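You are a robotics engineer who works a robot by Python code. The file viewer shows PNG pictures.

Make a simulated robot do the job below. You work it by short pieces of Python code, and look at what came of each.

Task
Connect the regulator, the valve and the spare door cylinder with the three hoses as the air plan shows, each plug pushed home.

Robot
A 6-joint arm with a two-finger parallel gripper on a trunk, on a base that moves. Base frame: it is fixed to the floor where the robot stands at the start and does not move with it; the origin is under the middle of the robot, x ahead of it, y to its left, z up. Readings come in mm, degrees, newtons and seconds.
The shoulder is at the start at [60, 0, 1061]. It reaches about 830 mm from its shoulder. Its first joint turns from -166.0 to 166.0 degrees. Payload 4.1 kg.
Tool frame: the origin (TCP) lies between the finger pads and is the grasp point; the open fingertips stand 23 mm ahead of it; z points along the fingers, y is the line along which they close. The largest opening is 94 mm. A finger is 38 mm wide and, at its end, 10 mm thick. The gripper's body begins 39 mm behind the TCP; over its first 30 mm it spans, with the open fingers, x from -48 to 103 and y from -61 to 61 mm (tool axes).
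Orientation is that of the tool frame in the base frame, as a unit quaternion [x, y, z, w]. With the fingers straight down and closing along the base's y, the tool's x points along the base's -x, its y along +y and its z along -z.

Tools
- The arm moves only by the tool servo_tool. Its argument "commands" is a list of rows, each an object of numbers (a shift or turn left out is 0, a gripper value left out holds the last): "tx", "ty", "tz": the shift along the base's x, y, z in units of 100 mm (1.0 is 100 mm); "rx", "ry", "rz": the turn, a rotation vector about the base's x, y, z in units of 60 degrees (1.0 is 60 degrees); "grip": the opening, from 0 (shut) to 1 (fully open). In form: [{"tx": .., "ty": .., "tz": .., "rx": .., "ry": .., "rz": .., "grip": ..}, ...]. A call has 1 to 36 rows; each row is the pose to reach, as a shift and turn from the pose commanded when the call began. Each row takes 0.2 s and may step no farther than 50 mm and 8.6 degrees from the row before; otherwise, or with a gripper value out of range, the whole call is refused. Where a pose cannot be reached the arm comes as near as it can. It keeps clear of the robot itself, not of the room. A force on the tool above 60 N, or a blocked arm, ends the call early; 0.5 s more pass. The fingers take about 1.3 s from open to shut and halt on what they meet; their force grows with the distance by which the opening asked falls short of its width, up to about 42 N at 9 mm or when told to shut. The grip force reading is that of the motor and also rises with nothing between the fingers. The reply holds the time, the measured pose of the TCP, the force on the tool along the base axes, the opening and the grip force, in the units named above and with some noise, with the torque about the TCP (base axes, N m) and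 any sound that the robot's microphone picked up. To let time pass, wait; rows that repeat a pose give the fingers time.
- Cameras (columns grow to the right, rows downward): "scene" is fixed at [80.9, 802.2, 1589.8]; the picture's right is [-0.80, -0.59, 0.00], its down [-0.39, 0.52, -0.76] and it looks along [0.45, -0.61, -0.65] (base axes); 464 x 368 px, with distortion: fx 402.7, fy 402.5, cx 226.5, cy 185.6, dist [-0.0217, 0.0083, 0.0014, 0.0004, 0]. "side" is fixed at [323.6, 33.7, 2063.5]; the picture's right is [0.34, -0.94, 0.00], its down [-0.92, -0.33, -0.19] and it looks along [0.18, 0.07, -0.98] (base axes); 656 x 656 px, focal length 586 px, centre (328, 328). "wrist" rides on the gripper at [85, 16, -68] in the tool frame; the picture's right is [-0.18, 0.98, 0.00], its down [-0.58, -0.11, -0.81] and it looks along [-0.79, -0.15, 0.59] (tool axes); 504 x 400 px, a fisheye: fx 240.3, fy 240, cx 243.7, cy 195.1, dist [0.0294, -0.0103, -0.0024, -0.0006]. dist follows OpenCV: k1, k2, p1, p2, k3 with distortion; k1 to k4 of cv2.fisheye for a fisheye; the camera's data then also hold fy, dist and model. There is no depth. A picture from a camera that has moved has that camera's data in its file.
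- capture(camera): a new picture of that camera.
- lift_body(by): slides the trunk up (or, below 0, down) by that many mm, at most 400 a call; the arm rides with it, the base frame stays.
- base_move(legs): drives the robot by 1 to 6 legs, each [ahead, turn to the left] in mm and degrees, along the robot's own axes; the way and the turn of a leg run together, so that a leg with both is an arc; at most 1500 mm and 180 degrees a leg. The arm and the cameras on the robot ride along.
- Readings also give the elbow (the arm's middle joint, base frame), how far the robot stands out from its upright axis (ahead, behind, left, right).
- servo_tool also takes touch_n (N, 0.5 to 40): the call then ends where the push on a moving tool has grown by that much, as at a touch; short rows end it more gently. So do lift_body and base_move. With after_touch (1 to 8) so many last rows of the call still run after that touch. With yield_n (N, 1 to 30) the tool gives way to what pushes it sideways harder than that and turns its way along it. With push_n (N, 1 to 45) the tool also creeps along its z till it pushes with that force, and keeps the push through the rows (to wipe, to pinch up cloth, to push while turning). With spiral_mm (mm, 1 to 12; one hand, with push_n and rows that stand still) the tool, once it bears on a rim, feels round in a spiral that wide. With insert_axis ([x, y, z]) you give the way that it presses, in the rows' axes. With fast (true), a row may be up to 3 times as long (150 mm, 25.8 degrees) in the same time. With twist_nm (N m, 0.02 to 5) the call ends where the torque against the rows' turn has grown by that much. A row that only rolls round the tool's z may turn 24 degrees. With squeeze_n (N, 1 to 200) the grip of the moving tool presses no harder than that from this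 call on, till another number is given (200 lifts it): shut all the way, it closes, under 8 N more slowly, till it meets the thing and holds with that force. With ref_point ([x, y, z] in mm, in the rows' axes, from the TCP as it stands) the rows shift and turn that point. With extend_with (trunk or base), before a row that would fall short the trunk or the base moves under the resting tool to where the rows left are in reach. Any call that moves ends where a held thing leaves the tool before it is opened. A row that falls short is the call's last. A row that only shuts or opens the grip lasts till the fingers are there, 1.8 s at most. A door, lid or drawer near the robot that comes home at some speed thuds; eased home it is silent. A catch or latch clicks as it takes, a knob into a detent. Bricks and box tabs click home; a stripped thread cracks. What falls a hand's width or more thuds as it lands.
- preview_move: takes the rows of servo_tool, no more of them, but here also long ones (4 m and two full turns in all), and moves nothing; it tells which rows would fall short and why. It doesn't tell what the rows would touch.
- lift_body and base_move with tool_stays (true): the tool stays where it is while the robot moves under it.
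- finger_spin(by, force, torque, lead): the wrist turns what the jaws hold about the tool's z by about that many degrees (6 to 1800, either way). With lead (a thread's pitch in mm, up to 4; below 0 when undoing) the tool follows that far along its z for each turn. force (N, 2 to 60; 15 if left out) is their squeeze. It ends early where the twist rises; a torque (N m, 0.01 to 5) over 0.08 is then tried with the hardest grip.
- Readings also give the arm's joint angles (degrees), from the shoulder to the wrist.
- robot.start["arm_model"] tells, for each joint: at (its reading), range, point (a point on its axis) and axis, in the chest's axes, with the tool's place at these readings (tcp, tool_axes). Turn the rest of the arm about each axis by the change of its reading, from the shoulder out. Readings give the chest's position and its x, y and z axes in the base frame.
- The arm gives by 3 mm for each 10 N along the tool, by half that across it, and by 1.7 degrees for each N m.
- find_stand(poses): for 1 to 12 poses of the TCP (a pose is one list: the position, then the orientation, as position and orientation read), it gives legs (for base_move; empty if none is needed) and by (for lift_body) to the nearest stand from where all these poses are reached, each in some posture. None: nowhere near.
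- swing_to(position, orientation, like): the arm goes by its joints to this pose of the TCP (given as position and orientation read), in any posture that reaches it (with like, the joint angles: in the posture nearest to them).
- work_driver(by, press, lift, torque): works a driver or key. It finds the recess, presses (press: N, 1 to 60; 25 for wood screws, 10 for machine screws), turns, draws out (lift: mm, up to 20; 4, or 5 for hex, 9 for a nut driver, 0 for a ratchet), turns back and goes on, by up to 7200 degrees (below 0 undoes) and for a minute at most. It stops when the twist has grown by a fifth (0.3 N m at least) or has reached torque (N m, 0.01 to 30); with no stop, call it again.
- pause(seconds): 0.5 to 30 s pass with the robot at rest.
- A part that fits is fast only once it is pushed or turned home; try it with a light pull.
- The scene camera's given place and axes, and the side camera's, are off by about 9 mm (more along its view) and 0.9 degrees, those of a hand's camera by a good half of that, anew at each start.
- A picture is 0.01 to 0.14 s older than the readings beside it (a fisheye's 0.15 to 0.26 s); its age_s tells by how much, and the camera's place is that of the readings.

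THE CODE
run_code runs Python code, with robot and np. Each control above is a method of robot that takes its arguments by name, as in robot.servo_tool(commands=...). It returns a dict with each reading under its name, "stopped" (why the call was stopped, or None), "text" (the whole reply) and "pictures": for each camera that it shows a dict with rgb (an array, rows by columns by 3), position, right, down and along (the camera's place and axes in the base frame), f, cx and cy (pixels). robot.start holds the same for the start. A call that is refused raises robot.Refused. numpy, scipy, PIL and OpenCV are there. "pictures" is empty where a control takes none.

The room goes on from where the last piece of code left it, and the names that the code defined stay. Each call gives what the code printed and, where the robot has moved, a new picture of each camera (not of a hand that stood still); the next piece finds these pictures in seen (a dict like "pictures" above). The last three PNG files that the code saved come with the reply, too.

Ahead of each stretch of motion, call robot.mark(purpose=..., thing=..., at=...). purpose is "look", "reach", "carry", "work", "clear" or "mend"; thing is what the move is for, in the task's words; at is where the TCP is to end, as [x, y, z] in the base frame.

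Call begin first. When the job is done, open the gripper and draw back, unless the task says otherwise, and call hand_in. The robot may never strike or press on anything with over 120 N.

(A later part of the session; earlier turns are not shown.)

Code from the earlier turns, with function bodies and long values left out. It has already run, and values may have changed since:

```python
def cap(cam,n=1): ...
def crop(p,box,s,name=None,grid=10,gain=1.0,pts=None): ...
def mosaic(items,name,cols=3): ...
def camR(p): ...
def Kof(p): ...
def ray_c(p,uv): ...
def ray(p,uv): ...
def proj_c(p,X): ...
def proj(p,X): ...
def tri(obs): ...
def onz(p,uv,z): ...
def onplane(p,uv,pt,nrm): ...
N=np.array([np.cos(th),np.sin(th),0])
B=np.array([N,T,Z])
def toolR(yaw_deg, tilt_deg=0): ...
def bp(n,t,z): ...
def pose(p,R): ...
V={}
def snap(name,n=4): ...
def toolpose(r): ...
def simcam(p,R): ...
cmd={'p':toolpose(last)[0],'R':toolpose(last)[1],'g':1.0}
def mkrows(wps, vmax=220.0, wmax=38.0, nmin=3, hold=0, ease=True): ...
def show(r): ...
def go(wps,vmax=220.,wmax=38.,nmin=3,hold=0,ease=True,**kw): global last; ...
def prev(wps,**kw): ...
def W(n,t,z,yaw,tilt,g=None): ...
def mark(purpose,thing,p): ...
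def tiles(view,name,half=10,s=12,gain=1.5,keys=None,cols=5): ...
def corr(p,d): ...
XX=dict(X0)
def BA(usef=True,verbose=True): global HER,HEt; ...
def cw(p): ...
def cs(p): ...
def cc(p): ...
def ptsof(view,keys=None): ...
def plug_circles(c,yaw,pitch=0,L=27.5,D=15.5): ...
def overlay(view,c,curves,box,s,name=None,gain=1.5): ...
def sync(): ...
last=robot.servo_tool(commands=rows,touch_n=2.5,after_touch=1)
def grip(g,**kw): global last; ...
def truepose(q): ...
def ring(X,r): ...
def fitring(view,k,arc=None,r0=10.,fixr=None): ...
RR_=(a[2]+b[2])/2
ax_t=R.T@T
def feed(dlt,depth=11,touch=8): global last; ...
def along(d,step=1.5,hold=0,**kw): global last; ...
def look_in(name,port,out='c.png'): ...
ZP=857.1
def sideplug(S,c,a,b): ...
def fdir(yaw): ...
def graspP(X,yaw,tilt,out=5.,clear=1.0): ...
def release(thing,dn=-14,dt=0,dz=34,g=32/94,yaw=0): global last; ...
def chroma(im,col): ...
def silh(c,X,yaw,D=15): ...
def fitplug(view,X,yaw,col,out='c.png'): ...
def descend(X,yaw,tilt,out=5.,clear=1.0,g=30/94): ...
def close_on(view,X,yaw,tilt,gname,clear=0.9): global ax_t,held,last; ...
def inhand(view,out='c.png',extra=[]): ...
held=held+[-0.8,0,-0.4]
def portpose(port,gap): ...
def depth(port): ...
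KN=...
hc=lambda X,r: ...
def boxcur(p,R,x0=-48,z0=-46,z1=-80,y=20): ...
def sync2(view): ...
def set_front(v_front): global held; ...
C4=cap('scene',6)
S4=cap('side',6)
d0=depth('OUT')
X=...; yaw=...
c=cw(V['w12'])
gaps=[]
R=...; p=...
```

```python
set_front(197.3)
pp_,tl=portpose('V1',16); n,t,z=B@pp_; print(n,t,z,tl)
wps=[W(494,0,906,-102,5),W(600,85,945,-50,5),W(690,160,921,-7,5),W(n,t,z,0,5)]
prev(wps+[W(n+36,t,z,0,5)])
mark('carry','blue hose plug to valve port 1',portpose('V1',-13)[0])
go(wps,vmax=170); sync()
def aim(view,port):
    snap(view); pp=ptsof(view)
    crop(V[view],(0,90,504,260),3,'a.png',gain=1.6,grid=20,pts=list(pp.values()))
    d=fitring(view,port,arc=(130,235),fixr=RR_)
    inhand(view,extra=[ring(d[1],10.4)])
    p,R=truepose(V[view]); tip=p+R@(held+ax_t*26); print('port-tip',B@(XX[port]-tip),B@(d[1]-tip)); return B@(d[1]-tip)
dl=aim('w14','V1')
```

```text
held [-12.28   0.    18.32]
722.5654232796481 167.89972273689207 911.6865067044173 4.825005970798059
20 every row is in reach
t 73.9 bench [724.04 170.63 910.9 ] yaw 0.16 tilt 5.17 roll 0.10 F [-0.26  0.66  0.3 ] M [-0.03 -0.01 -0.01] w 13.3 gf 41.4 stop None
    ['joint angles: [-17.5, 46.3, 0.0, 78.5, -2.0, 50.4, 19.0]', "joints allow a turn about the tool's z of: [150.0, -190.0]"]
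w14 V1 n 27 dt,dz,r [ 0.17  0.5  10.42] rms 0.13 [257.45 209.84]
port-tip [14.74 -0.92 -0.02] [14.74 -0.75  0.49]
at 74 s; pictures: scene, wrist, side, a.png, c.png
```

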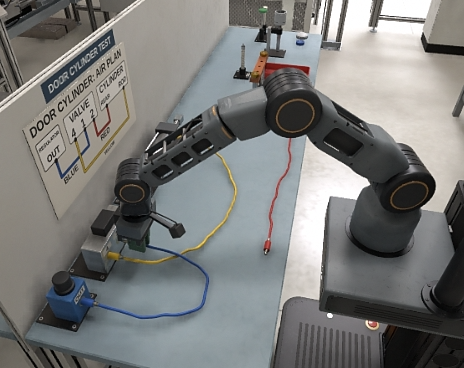

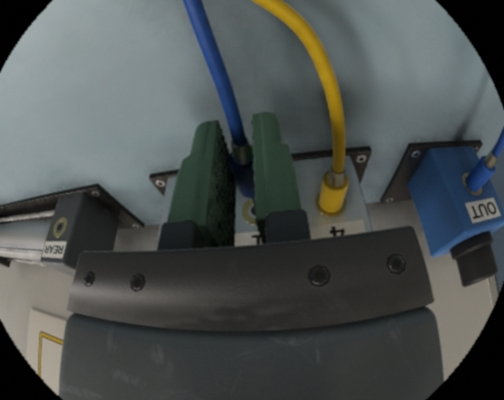

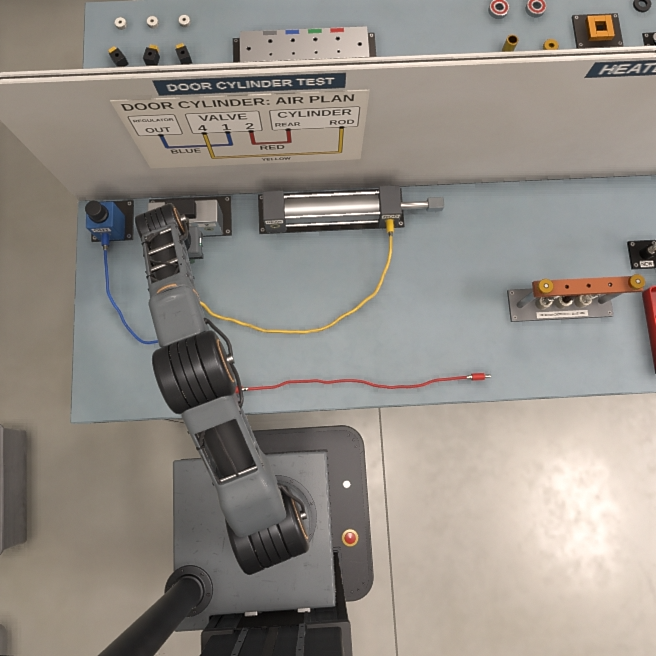

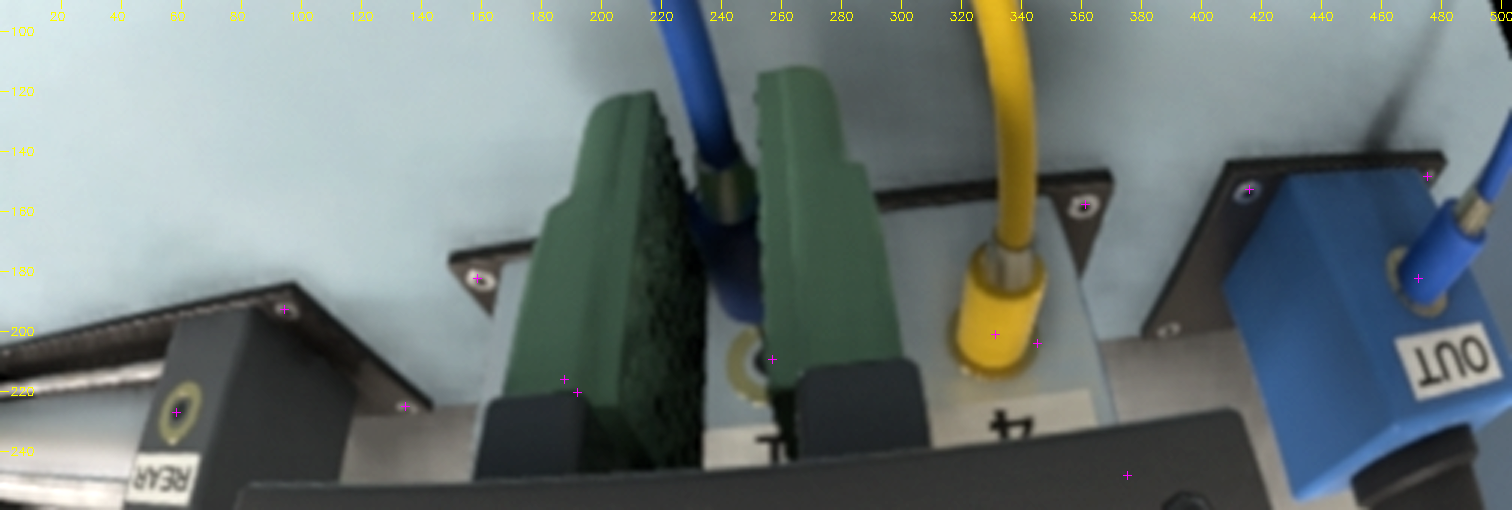

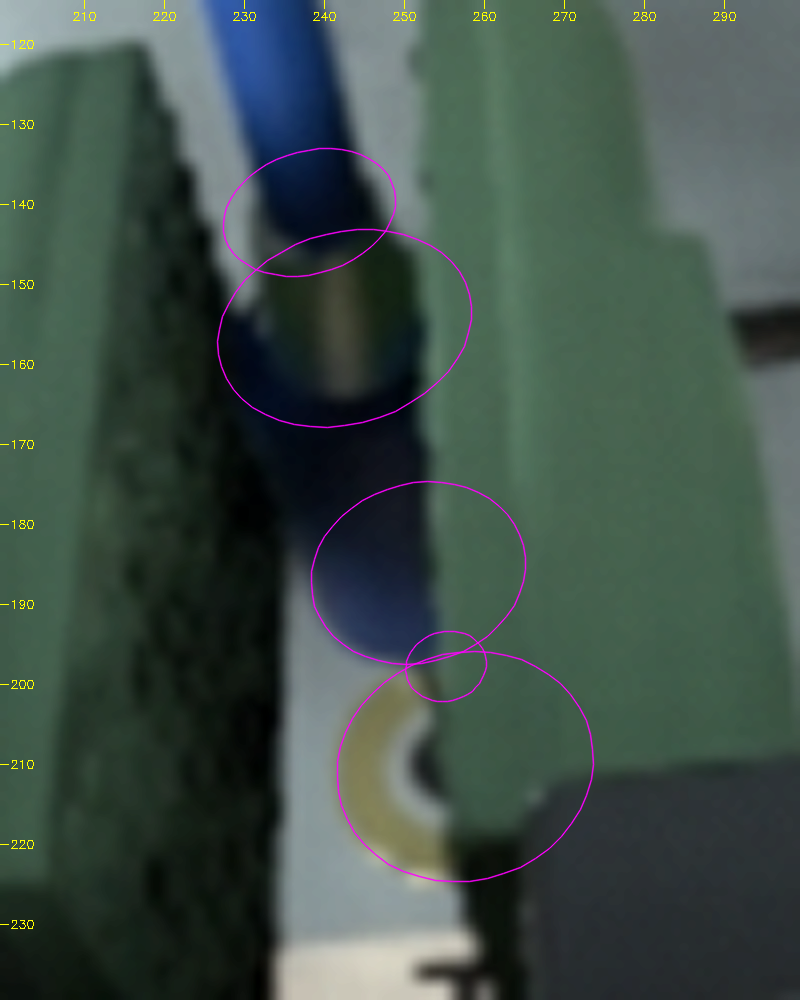

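```python
def plug_in(port,dl,thing,name):
    mark('work',thing,portpose(port,-13)[0])
    feed(dl); print('depth',depth(port)); ok=False
    if depth(port)>4.5:
        along(10.5,touch_n=30); d0=depth(port); print('depth',d0); Fn=-N@np.array(last['contact_force'])
        if 'snap' in last['text']:
            along(-float(np.clip(3.5+Fn*0.3,5,10)),step=2.5,hold=2,touch_n=float(min(40,Fn+14))); print('depth',depth(port))
            ok=d0-depth(port)<1.2 and N@np.array(last['contact_force'])>2
    snap(name); inhand(name,extra=[ring(XX[port],10.4)]); print('holds',ok); return ok
ok=plug_in('V1',dl,'blue hose plug into valve port 1','i6')
X,yaw=XX['RL'].copy(),90.; X[2]=ZP
gp=graspP(X,yaw,5,7); n,t,z=B@gp
wps=[W(730,168,946,0,5,32/94),W(610,125,962,35,5,34/94),W(n+25,t+3,940,82,5,36/94),W(n,t,z+30,yaw,5,36/94)]
prev(wps+[W(n,t,z,yaw,5)],vmax=200)
print(np.linalg.norm(gp-177*toolR(23.3+yaw,5)[:,2]-np.array([171,73,1061])))
```

```text
t 76.6 bench [746.28 168.67 911.6 ] yaw 0.15 tilt 4.68 roll -0.03 F [-2.68 -0.15  1.4 ] M [-0.02  0.04 -0.05] w 13.3 gf 42.4 stop stopped in row 10: the force on the tool changed by as much as was asked; the commanded pose now lies on the row's line, as far along as the tool got
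    ['joint angles: [-16.7, 50.4, 0.0, 70.7, -1.8, 54.4, 18.0]', "joints allow a turn about the tool's z of: [150.0, -190.0]", "stopped in row 10: the force on the tool changed by as much as was asked; the commanded pose now lies on the row's line, as far along as the tool got"]
depth 7.667694621157386
t 78.3 bench [752.11 168.55 912.3 ] yaw 0.01 tilt 4.65 roll -0.14 F [-15.69  -2.06   2.1 ] M [-0.02  0.12 -0.01] w 13.3 gf 42.3 stop None
    ['joint angles: [-16.5, 51.8, 0.0, 68.2, -1.7, 55.7, 17.7]', "joints allow a turn about the tool's z of: [150.0, -190.0]", 'heard: snap']
depth 13.489543335435211
t 79.8 bench [751.16 167.11 910.2 ] yaw 0.16 tilt 5.42 roll 0.16 F [ 6.84  1.73 -0.8 ] M [ 0.04 -0.06  0.06] w 13.3 gf 41.8 stop None
    ['mean force: [4.89, 4.63, -0.96]', 'joint angles: [-16.6, 50.7, 0.0, 70.2, -1.8, 53.7, 17.7]', "joints allow a turn about the tool's z of: [150.0, -190.0]"]
depth 12.770495138802186
holds True
19 every row is in reach
259.1538555574494
at 80 s; pictures: scene, wrist, side, c.png
```

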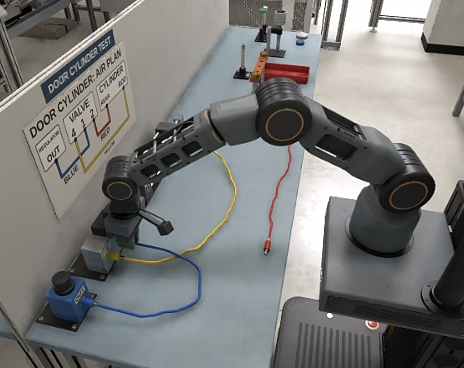

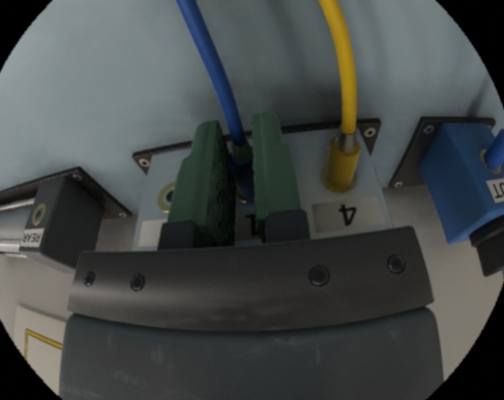

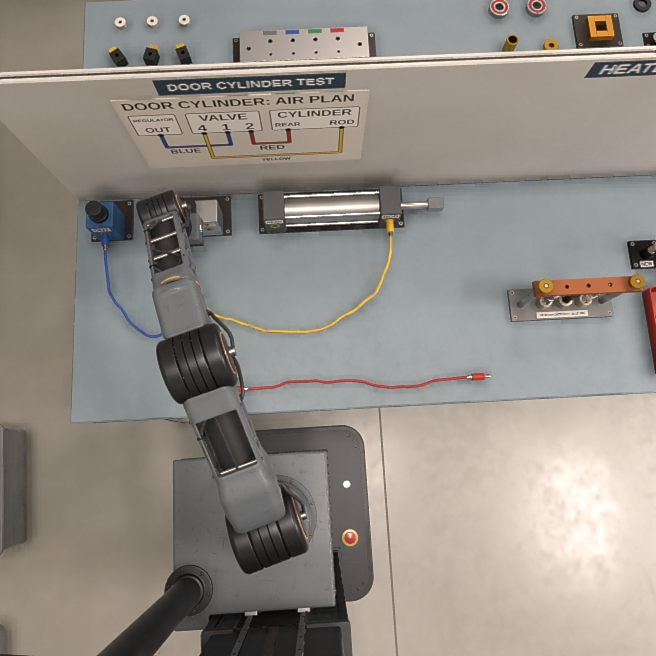

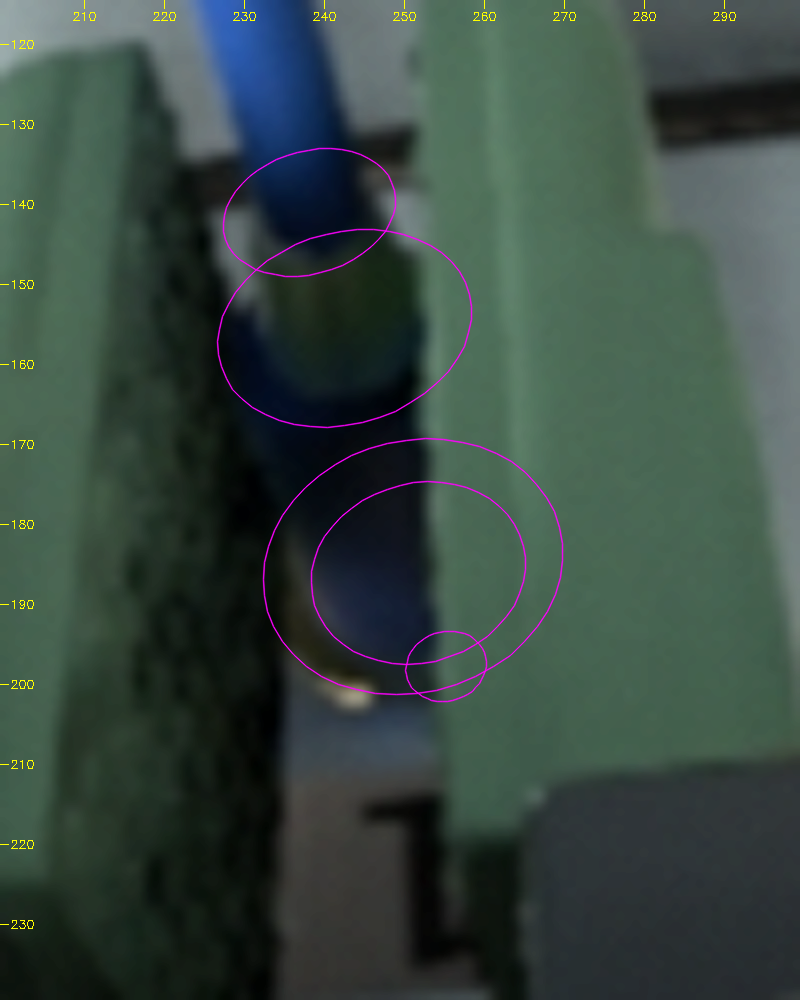

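```python
cmd['p']=cmd['p']-3*N
release('blue hose plug in valve port 1',dn=-16,g=30/94)
snap('r4'); crop(V['r4'],(150,40,370,220),5,'a.png',gain=1.5)
sync2('r4')
mark('reach','red hose, left plug',gp)
go(wps[1:],vmax=205); sync()
snap('w15'); X,yaw=fitplug('w15',X,yaw,'r')
```

```text
t 83.0 bench [732.07 166.51 948.  ] yaw 0.15 tilt 5.04 roll 0.01 F [-0.81  0.13  0.7 ] M [-0.01  0.   -0.01] w 30.2 gf 0.0 stop None
    ['joint angles: [-17.0, 44.3, 0.0, 75.3, -1.8, 55.6, 18.1]', "joints allow a turn about the tool's z of: [150.0, -190.0]"]
at [732.21 166.39 948.2 ]
t 86.9 bench [439.59  60.78 902.7 ] yaw 90.04 tilt 5.18 roll -0.16 F [-0.25 -0.33 -1.1 ] M [ 0.05 -0.    0.02] w 36.3 gf 0.1 stop None
    ['joint angles: [-9.3, 7.3, 0.0, 146.6, 12.0, 25.5, -91.2]', "joints allow a turn about the tool's z of: [260.0, -80.0]"]
fit [440.47  74.36  89.78  14.3 ] rms 0.14 91
at 87 s; pictures: scene, wrist, side, a.png, c.png
```

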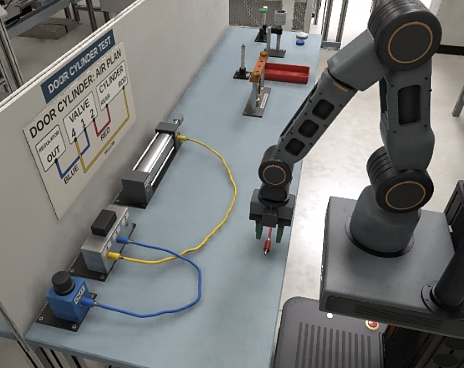

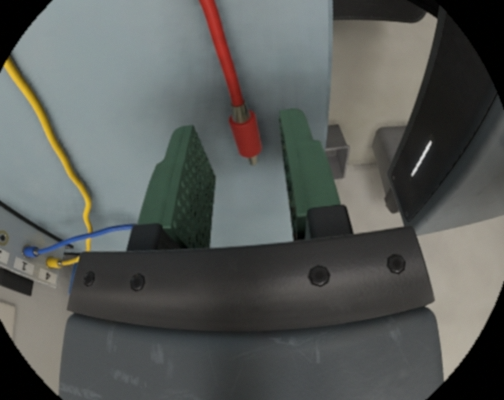

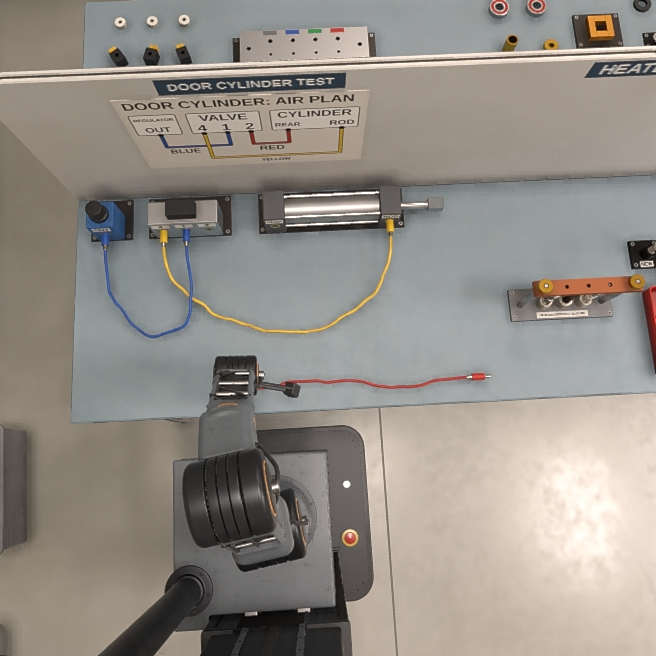

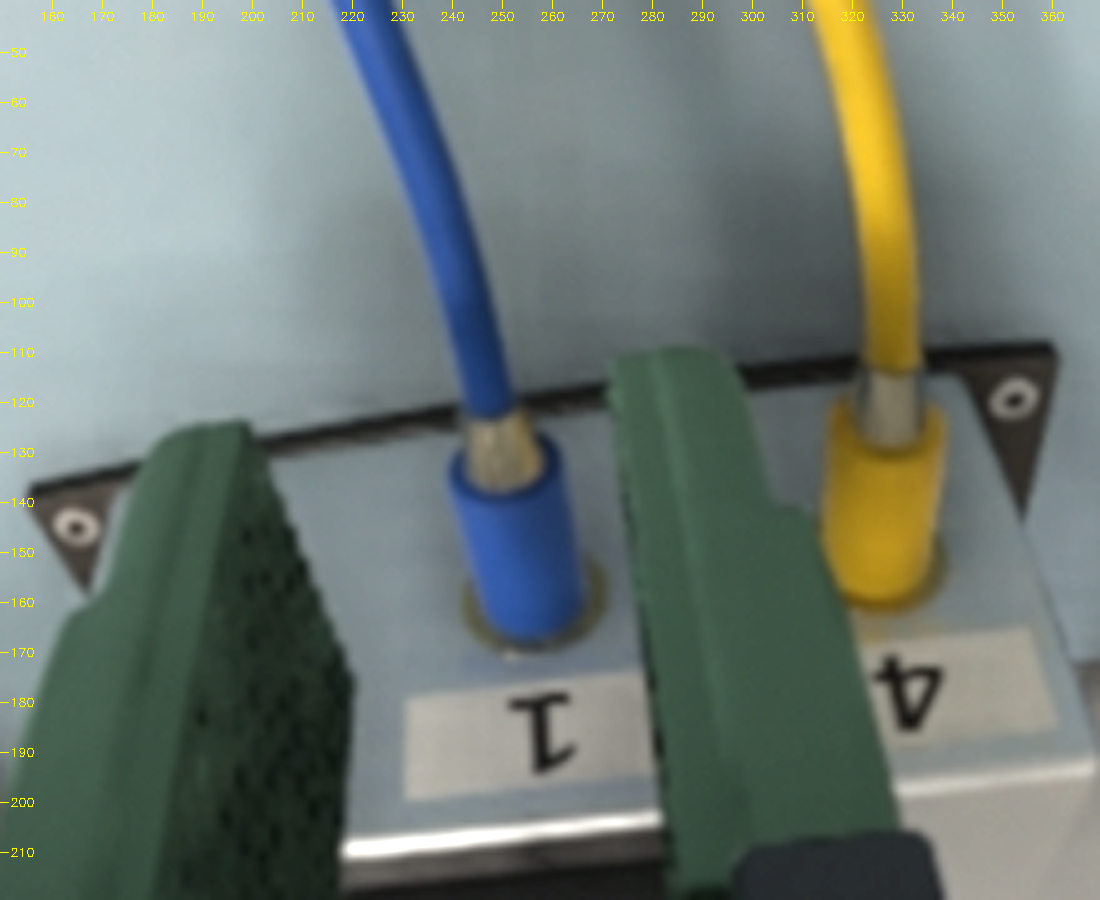

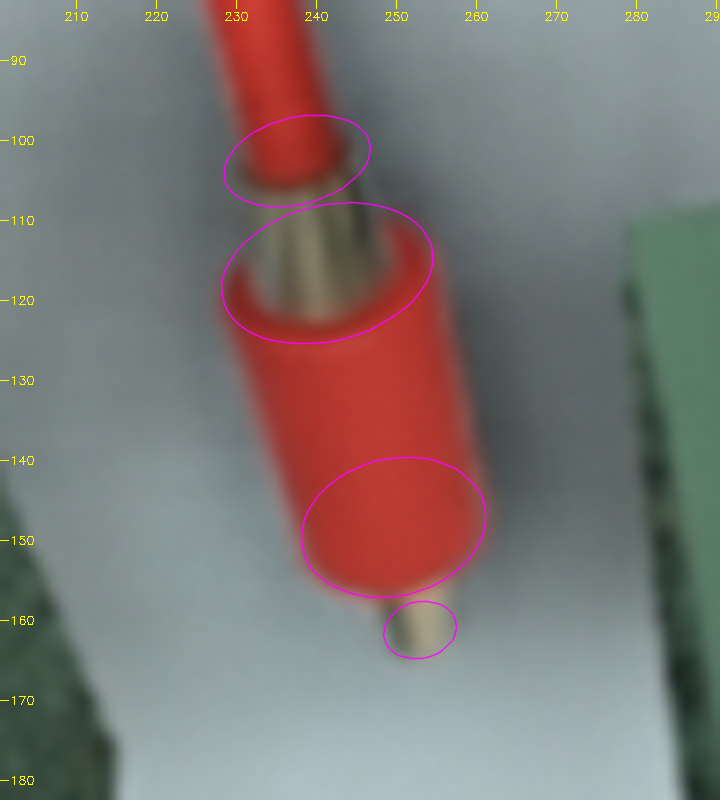

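```python
sync2('w15'); yaw=89.9
descend(X,yaw,5,out=7,clear=1.2,g=28/94)
snap('w16'); X7,yaw7=fitplug('w16',X,yaw,'r','a.png')
p,R=truepose(V['w16']); print('pre',R.T@(X7-p))
close_on('w16',X7,yaw,5,'g5',clear=1.0);
```

```text
at [439.82  60.58 902.26]
t 88.1 bench [442.82  58.41 875.7 ] yaw 90.05 tilt 5.12 roll -0.06 F [-1.    0.21 -0.7 ] M [-0.02 -0.02 -0.02] w 29.2 gf 0.1 stop None
    ['joint angles: [-8.9, 13.5, 0.0, 146.2, 15.2, 20.0, -95.1]', "joints allow a turn about the tool's z of: [270.0, -80.0]"]
fit [440.47  73.33  90.19  14.09] rms 0.24 94
pre [-12.52   2.06  19.33]
adjust [-2.22  0.   -0.7 ]
t 89.0 bench [438.96  58.55 876.  ] yaw 90.05 tilt 5.12 roll -0.06 F [-0.39 -0.16  1.6 ] M [0.01 0.03 0.  ] w 13.2 gf 42.2 stop None
    ['joint angles: [-9.1, 13.6, 0.0, 146.6, 15.5, 19.6, -95.2]', "joints allow a turn about the tool's z of: [270.0, -80.0]"]
held [-11.89   0.44  18.67]
at 89 s; pictures: scene, wrist, side, a.png, c.png
```

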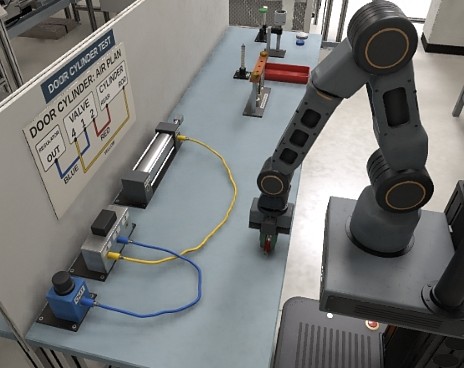

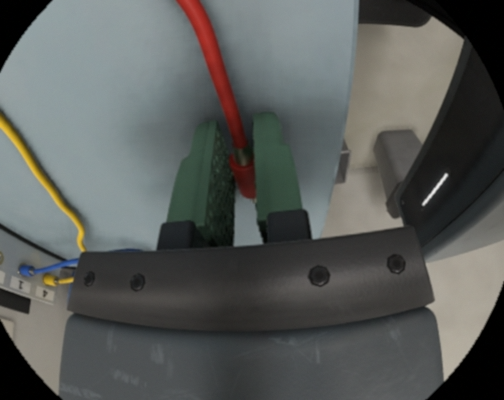

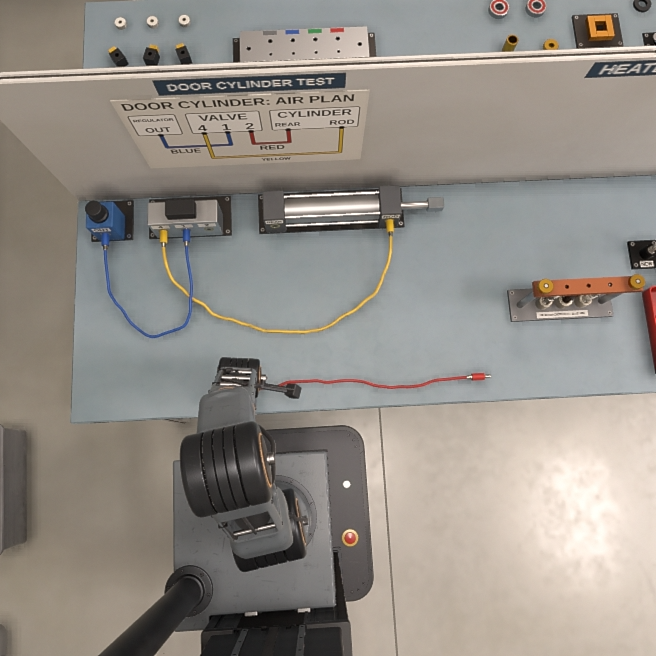

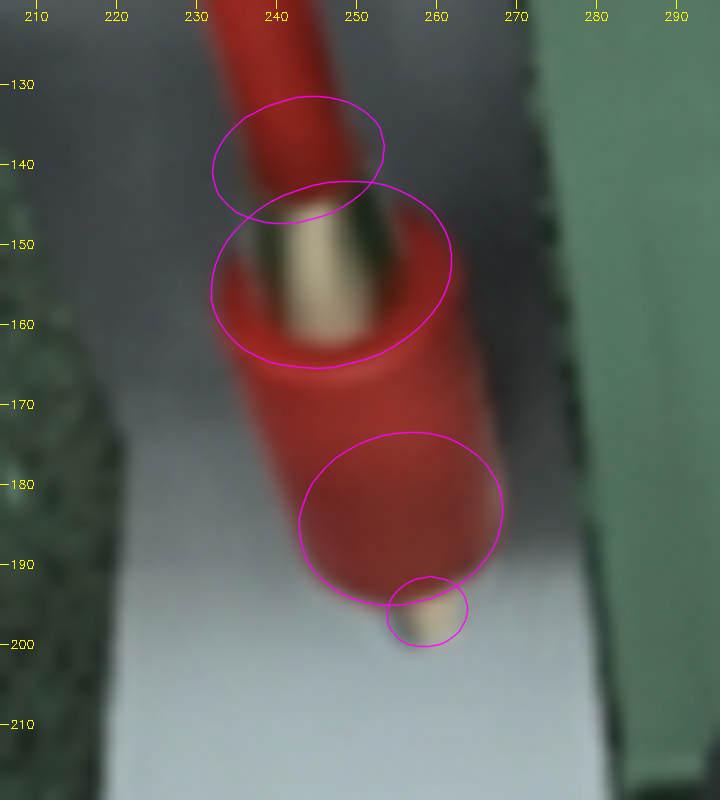

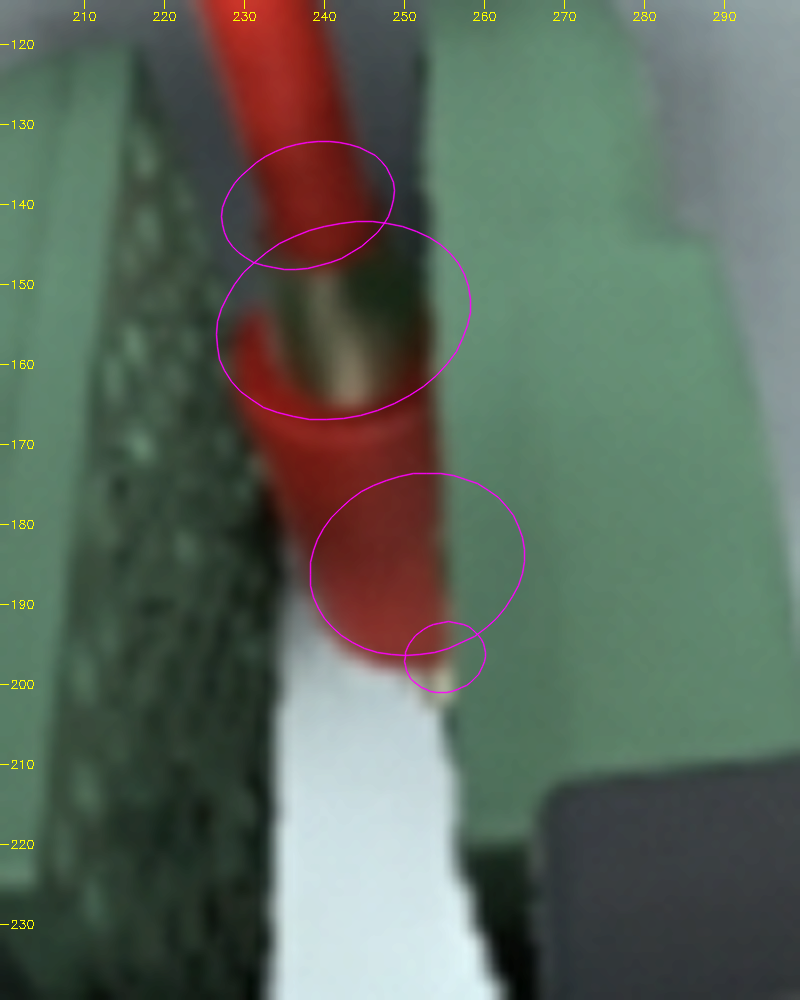

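```python
set_front(198.0)
pp_,tl=portpose('V2',16); n,t,z=B@pp_; print(n,t,z,tl)
sync2('g5')
wps=[W(449,68,906,87,5),W(560,118,955,42,5),W(685,121,924,6,5),W(n,t,z,0,5)]
prev(wps+[W(n+36,t,z,0,5)])
mark('carry','red hose plug to valve port 2',portpose('V2',-13)[0])
go(wps,vmax=170); sync()
dl=aim('w17','V2')
```

```text
held [-12.49   0.    17.94]
722.1644476247536 120.07879982254143 911.227053814414 5.253644047427633
at [439.9   59.16 875.3 ]
18 every row is in reach
t 93.1 bench [720.34 120.83 910.9 ] yaw 0.26 tilt 5.48 roll -0.09 F [ 0.16 -0.39  0.7 ] M [-0.01 -0.03  0.06] w 13.2 gf 41.7 stop None
    ['joint angles: [-12.7, 43.7, 0.0, 83.3, -1.7, 47.8, 13.8]', "joints allow a turn about the tool's z of: [150.0, -180.0]"]
w17 V2 n 27 dt,dz,r [ 0.85  0.25 10.42] rms 0.08 [257.48 211.47]
port-tip [16.67 -1.82  0.22] [16.67 -0.97  0.47]
at 93 s; pictures: scene, wrist, side, a.png, c.png
```

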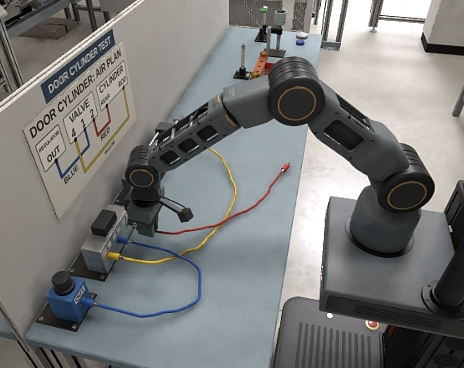

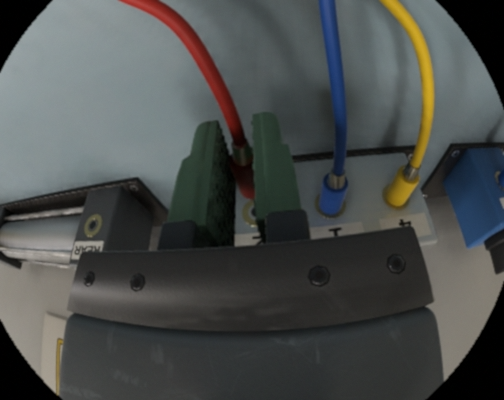

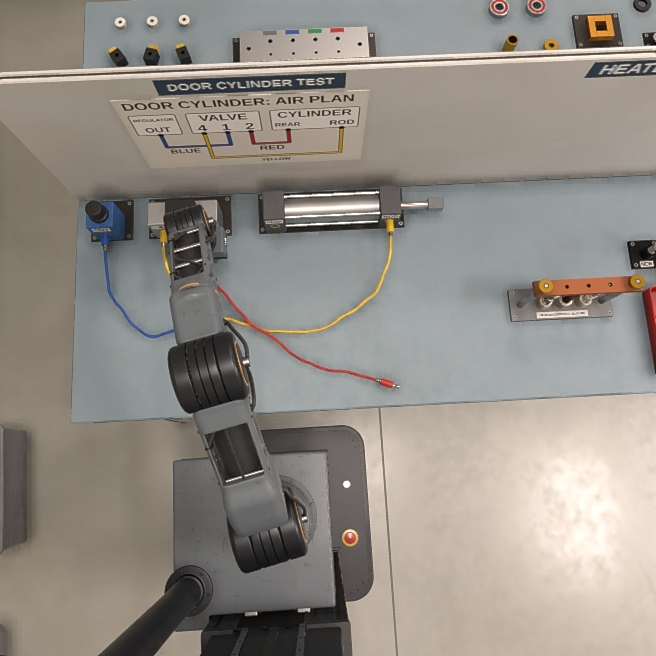

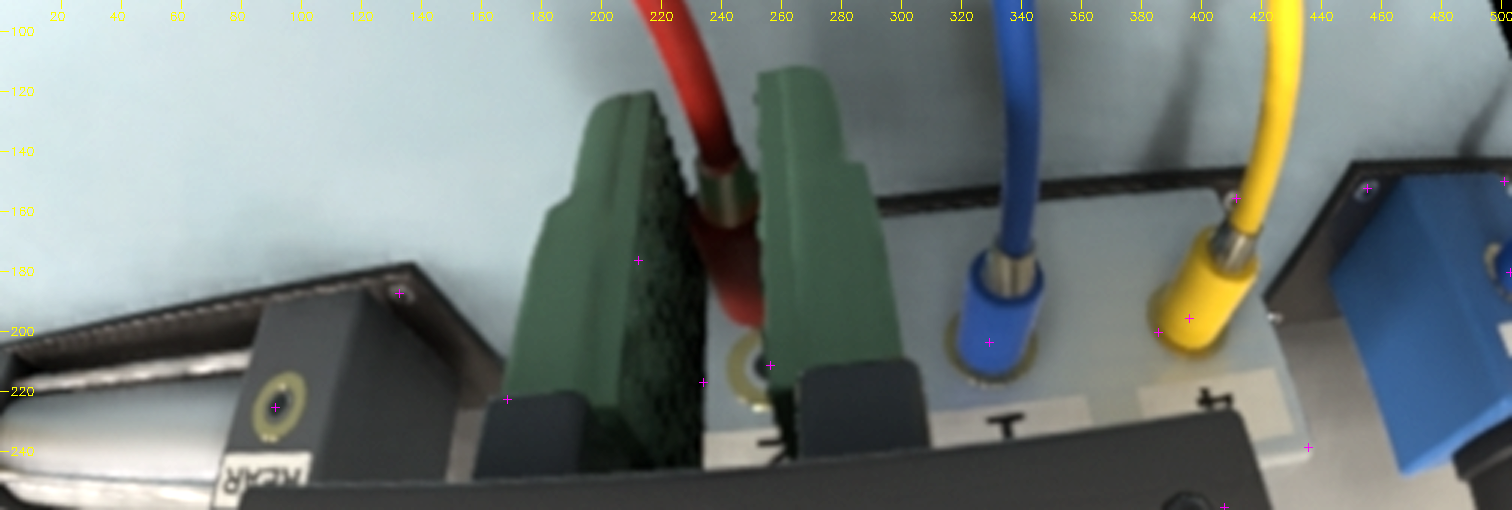

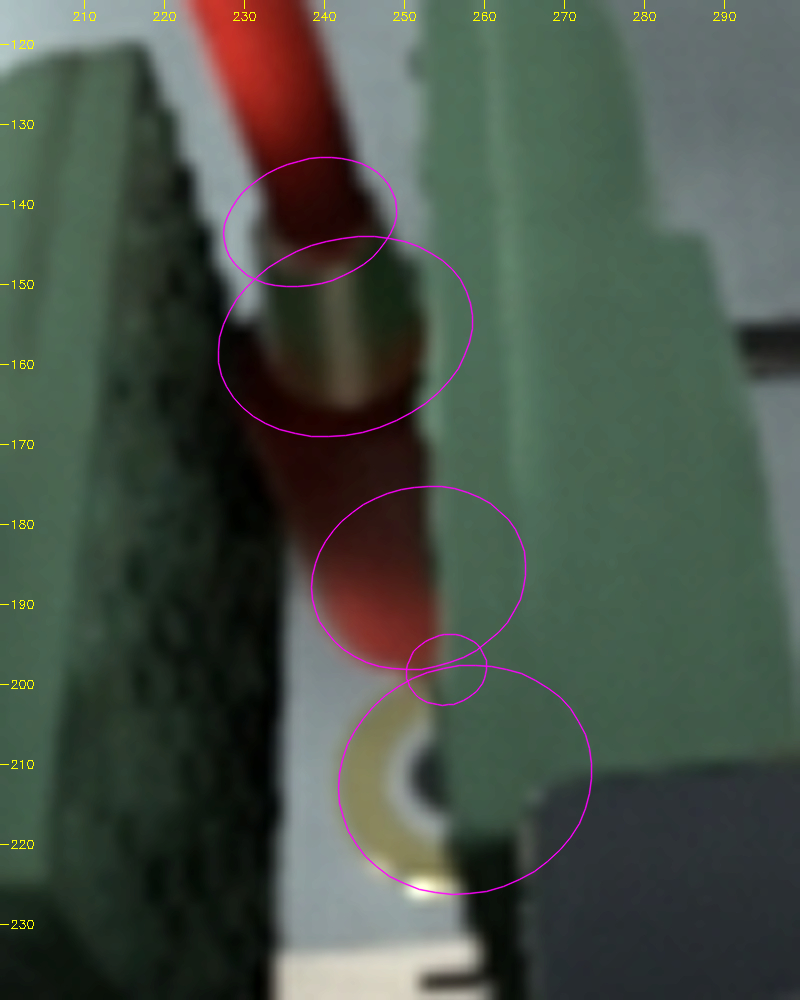

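```python
ok=plug_in('V2',dl+[0,0,-0.2],'red hose plug into valve port 2','i7')
S5=cap('side',6); crop(S5,(352,362,402,402),14,'b.png',grid=5)
```

```text
t 95.8 bench [746.34 119.76 912.7 ] yaw 0.26 tilt 5.04 roll 0.00 F [-1.69  2.14  1.4 ] M [ 0.04 -0.05  0.09] w 13.2 gf 42.0 stop stopped in row 10: the force on the tool changed by as much as was asked; the commanded pose now lies on the row's line, as far along as the tool got
    ['joint angles: [-11.9, 47.8, 0.0, 75.7, -1.3, 51.7, 12.7]', "joints allow a turn about the tool's z of: [160.0, -180.0]", "stopped in row 10: the force on the tool changed by as much as was asked; the commanded pose now lies on the row's line, as far along as the tool got"]
depth 8.106924510275912
t 97.5 bench [749.92 119.74 912.9 ] yaw 0.26 tilt 4.29 roll -0.19 F [-17.7    0.87   2.9 ] M [0.01 0.14 0.  ] w 13.2 gf 41.8 stop None
    ['joint angles: [-11.8, 49.5, 0.0, 72.6, -1.2, 53.8, 12.6]', "joints allow a turn about the tool's z of: [160.0, -180.0]", 'heard: snap']
depth 11.469801190058977
t 98.8 bench [749.57 119.67 911.6 ] yaw 0.15 tilt 5.40 roll 0.05 F [7.09 0.54 1.8 ] M [ 0.01 -0.15  0.  ] w 13.2 gf 41.9 stop None
    ['mean force: [5.42, 3.68, 0.95]', 'joint angles: [-11.9, 48.3, 0.0, 74.7, -1.4, 51.8, 12.9]', "joints allow a turn about the tool's z of: [160.0, -180.0]"]
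depth 11.442545582276269
holds True
at 99 s; pictures: scene, wrist, side, c.png, b.png
```

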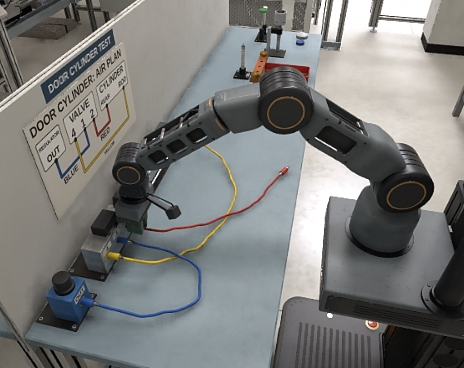

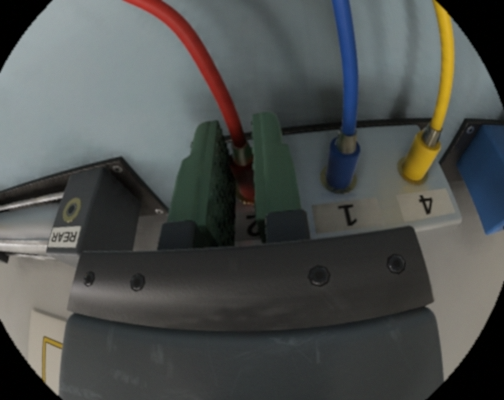

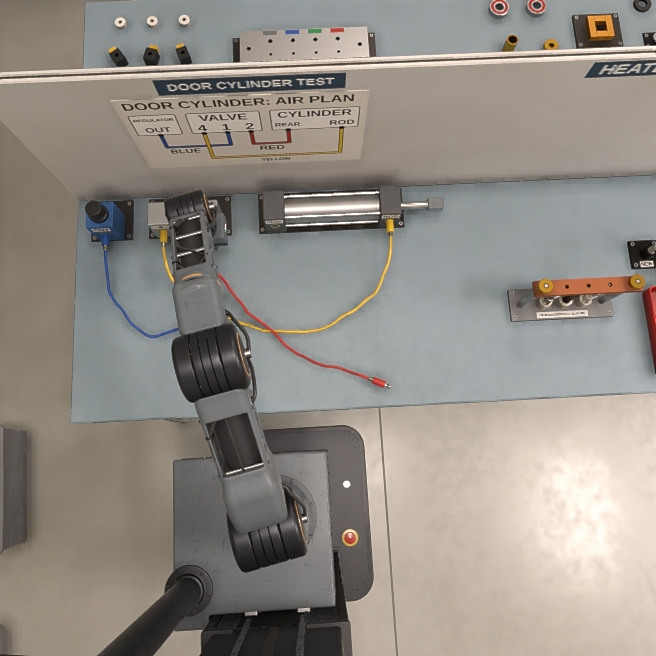

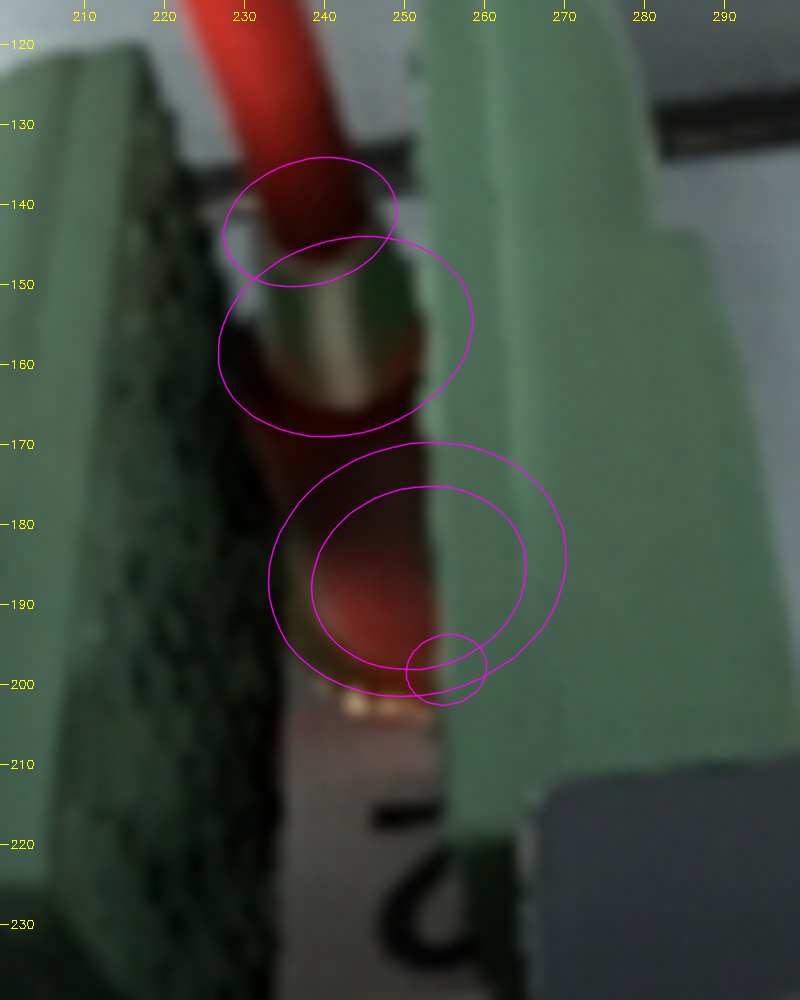

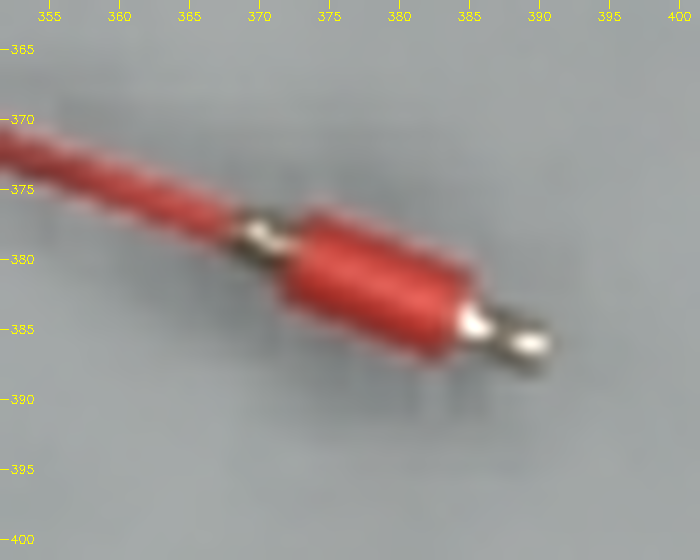

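```python
cmd['p']=cmd['p']-3*N
release('red hose plug in valve port 2',dn=-16,g=30/94)
snap('r5'); crop(V['r5'],(150,40,450,220),4,'a.png',gain=1.5)
sync2('r5')
X,yaw=sideplug(S5,(378.5,381.9),(368,377.6),(390.5,386.5))
gp=graspP(X,yaw,4,6); n,t,z=B@gp
wps=[W(625,20,965,-30,5,32/94),W(n+22,t+32,940,yaw+10,4,34/94),W(n,t,z+30,yaw,4,34/94)]
prev(wps+[W(n,t,z,yaw,4)],vmax=200)
mark('reach','red hose, right plug',gp)
go(wps,vmax=205); sync()
snap('w18'); X,yaw=fitplug('w18',X,yaw,'r')
```

```text
t 101.1 bench [730.96 119.19 945.1 ] yaw 0.27 tilt 5.28 roll 0.07 F [-0.25 -1.09  0.7 ] M [ 0.    0.01 -0.02] w 30.2 gf 0.1 stop None
    ['joint angles: [-12.3, 42.1, 0.0, 79.6, -1.5, 53.1, 13.2]', "joints allow a turn about the tool's z of: [160.0, -180.0]"]
at [730.96 119.11 945.08]
plug [ 440.22 -219.91  857.1 ] yaw -114.71574958720191
22 every row is in reach
t 105.7 bench [ 447.19 -208.27  905.2 ] yaw -114.68 tilt 3.73 roll -0.12 F [-0.21  0.53  0.6 ] M [-0.01  0.    0.02] w 33.3 gf 0.1 stop None
    ['joint angles: [37.1, 16.8, 0.0, 131.6, -7.1, 31.1, 84.0]', "joints allow a turn about the tool's z of: [80.0, -250.0]"]
fit [ 439.31 -217.97 -114.86   13.92] rms 0.21 90
at 106 s; pictures: scene, wrist, side, a.png, c.png
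```

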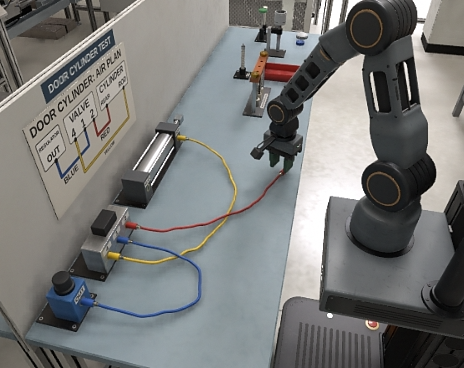

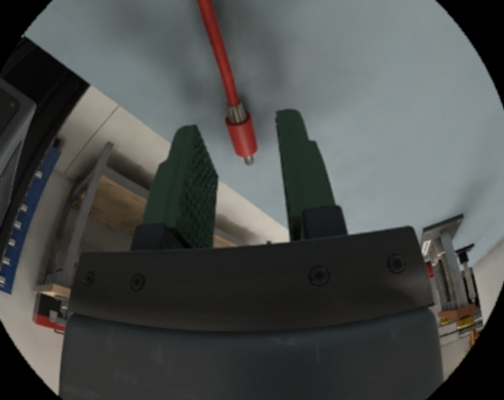

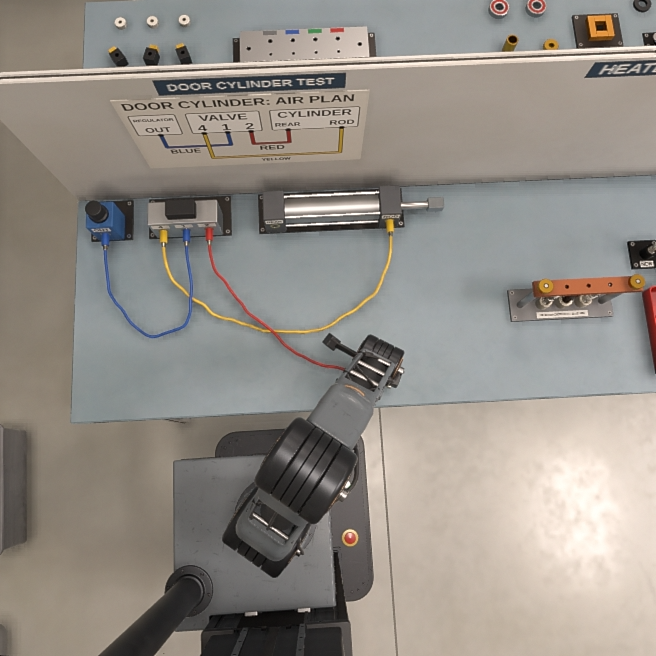

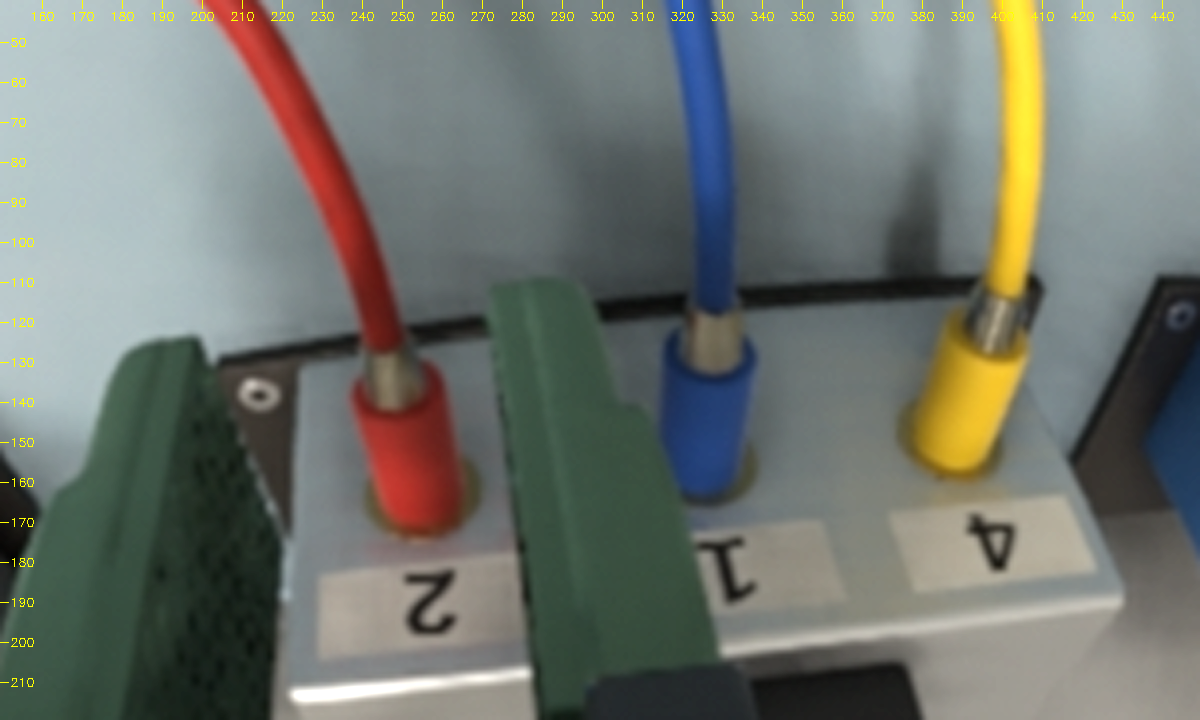

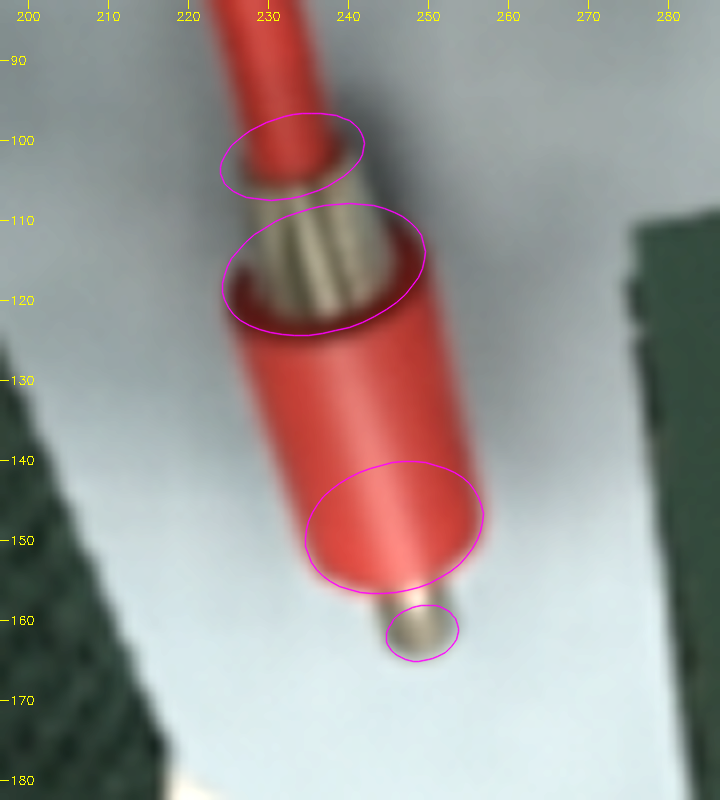

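```python
cmd['p']=truepose(V['w18'])[0]; print(B@cmd['p'])
descend(X,yaw,4,out=6,clear=1.3,g=28/94)
snap('w19'); X7,yaw7=fitplug('w19',X,yaw,'r','a.png')
p,R=truepose(V['w19']); print('pre',R.T@(X7-p))
close_on('w19',X7,yaw,4,'g6',clear=1.0);
```

```text
[ 447.4 -207.2  903.3]
t 107.2 bench [ 443.87 -204.34  875.  ] yaw -114.68 tilt 3.89 roll -0.12 F [ 0.58 -0.68 -0.5 ] M [-0.01 -0.03  0.01] w 27.9 gf 0.0 stop None
    ['joint angles: [37.0, 21.2, 0.0, 132.7, -8.7, 25.7, 85.8]', "joints allow a turn about the tool's z of: [80.0, -260.0]"]
fit [ 438.72 -216.64 -114.51   13.97] rms 0.21 92
pre [-12.79   2.78  18.35]
adjust [ 1.49 -0.69 -0.32]
t 108.3 bench [ 444.57 -205.51  875.3 ] yaw -114.68 tilt 3.89 roll -0.12 F [-0.38  0.38 -0.7 ] M [0.02 0.01 0.01] w 13.5 gf 41.8 stop None
    ['joint angles: [37.0, 21.3, 0.0, 132.4, -8.7, 25.7, 85.8]', "joints allow a turn about the tool's z of: [80.0, -260.0]"]
held [-12.63   0.39  19.41]
at 108 s; pictures: scene, wrist, side, a.png, c.png
```

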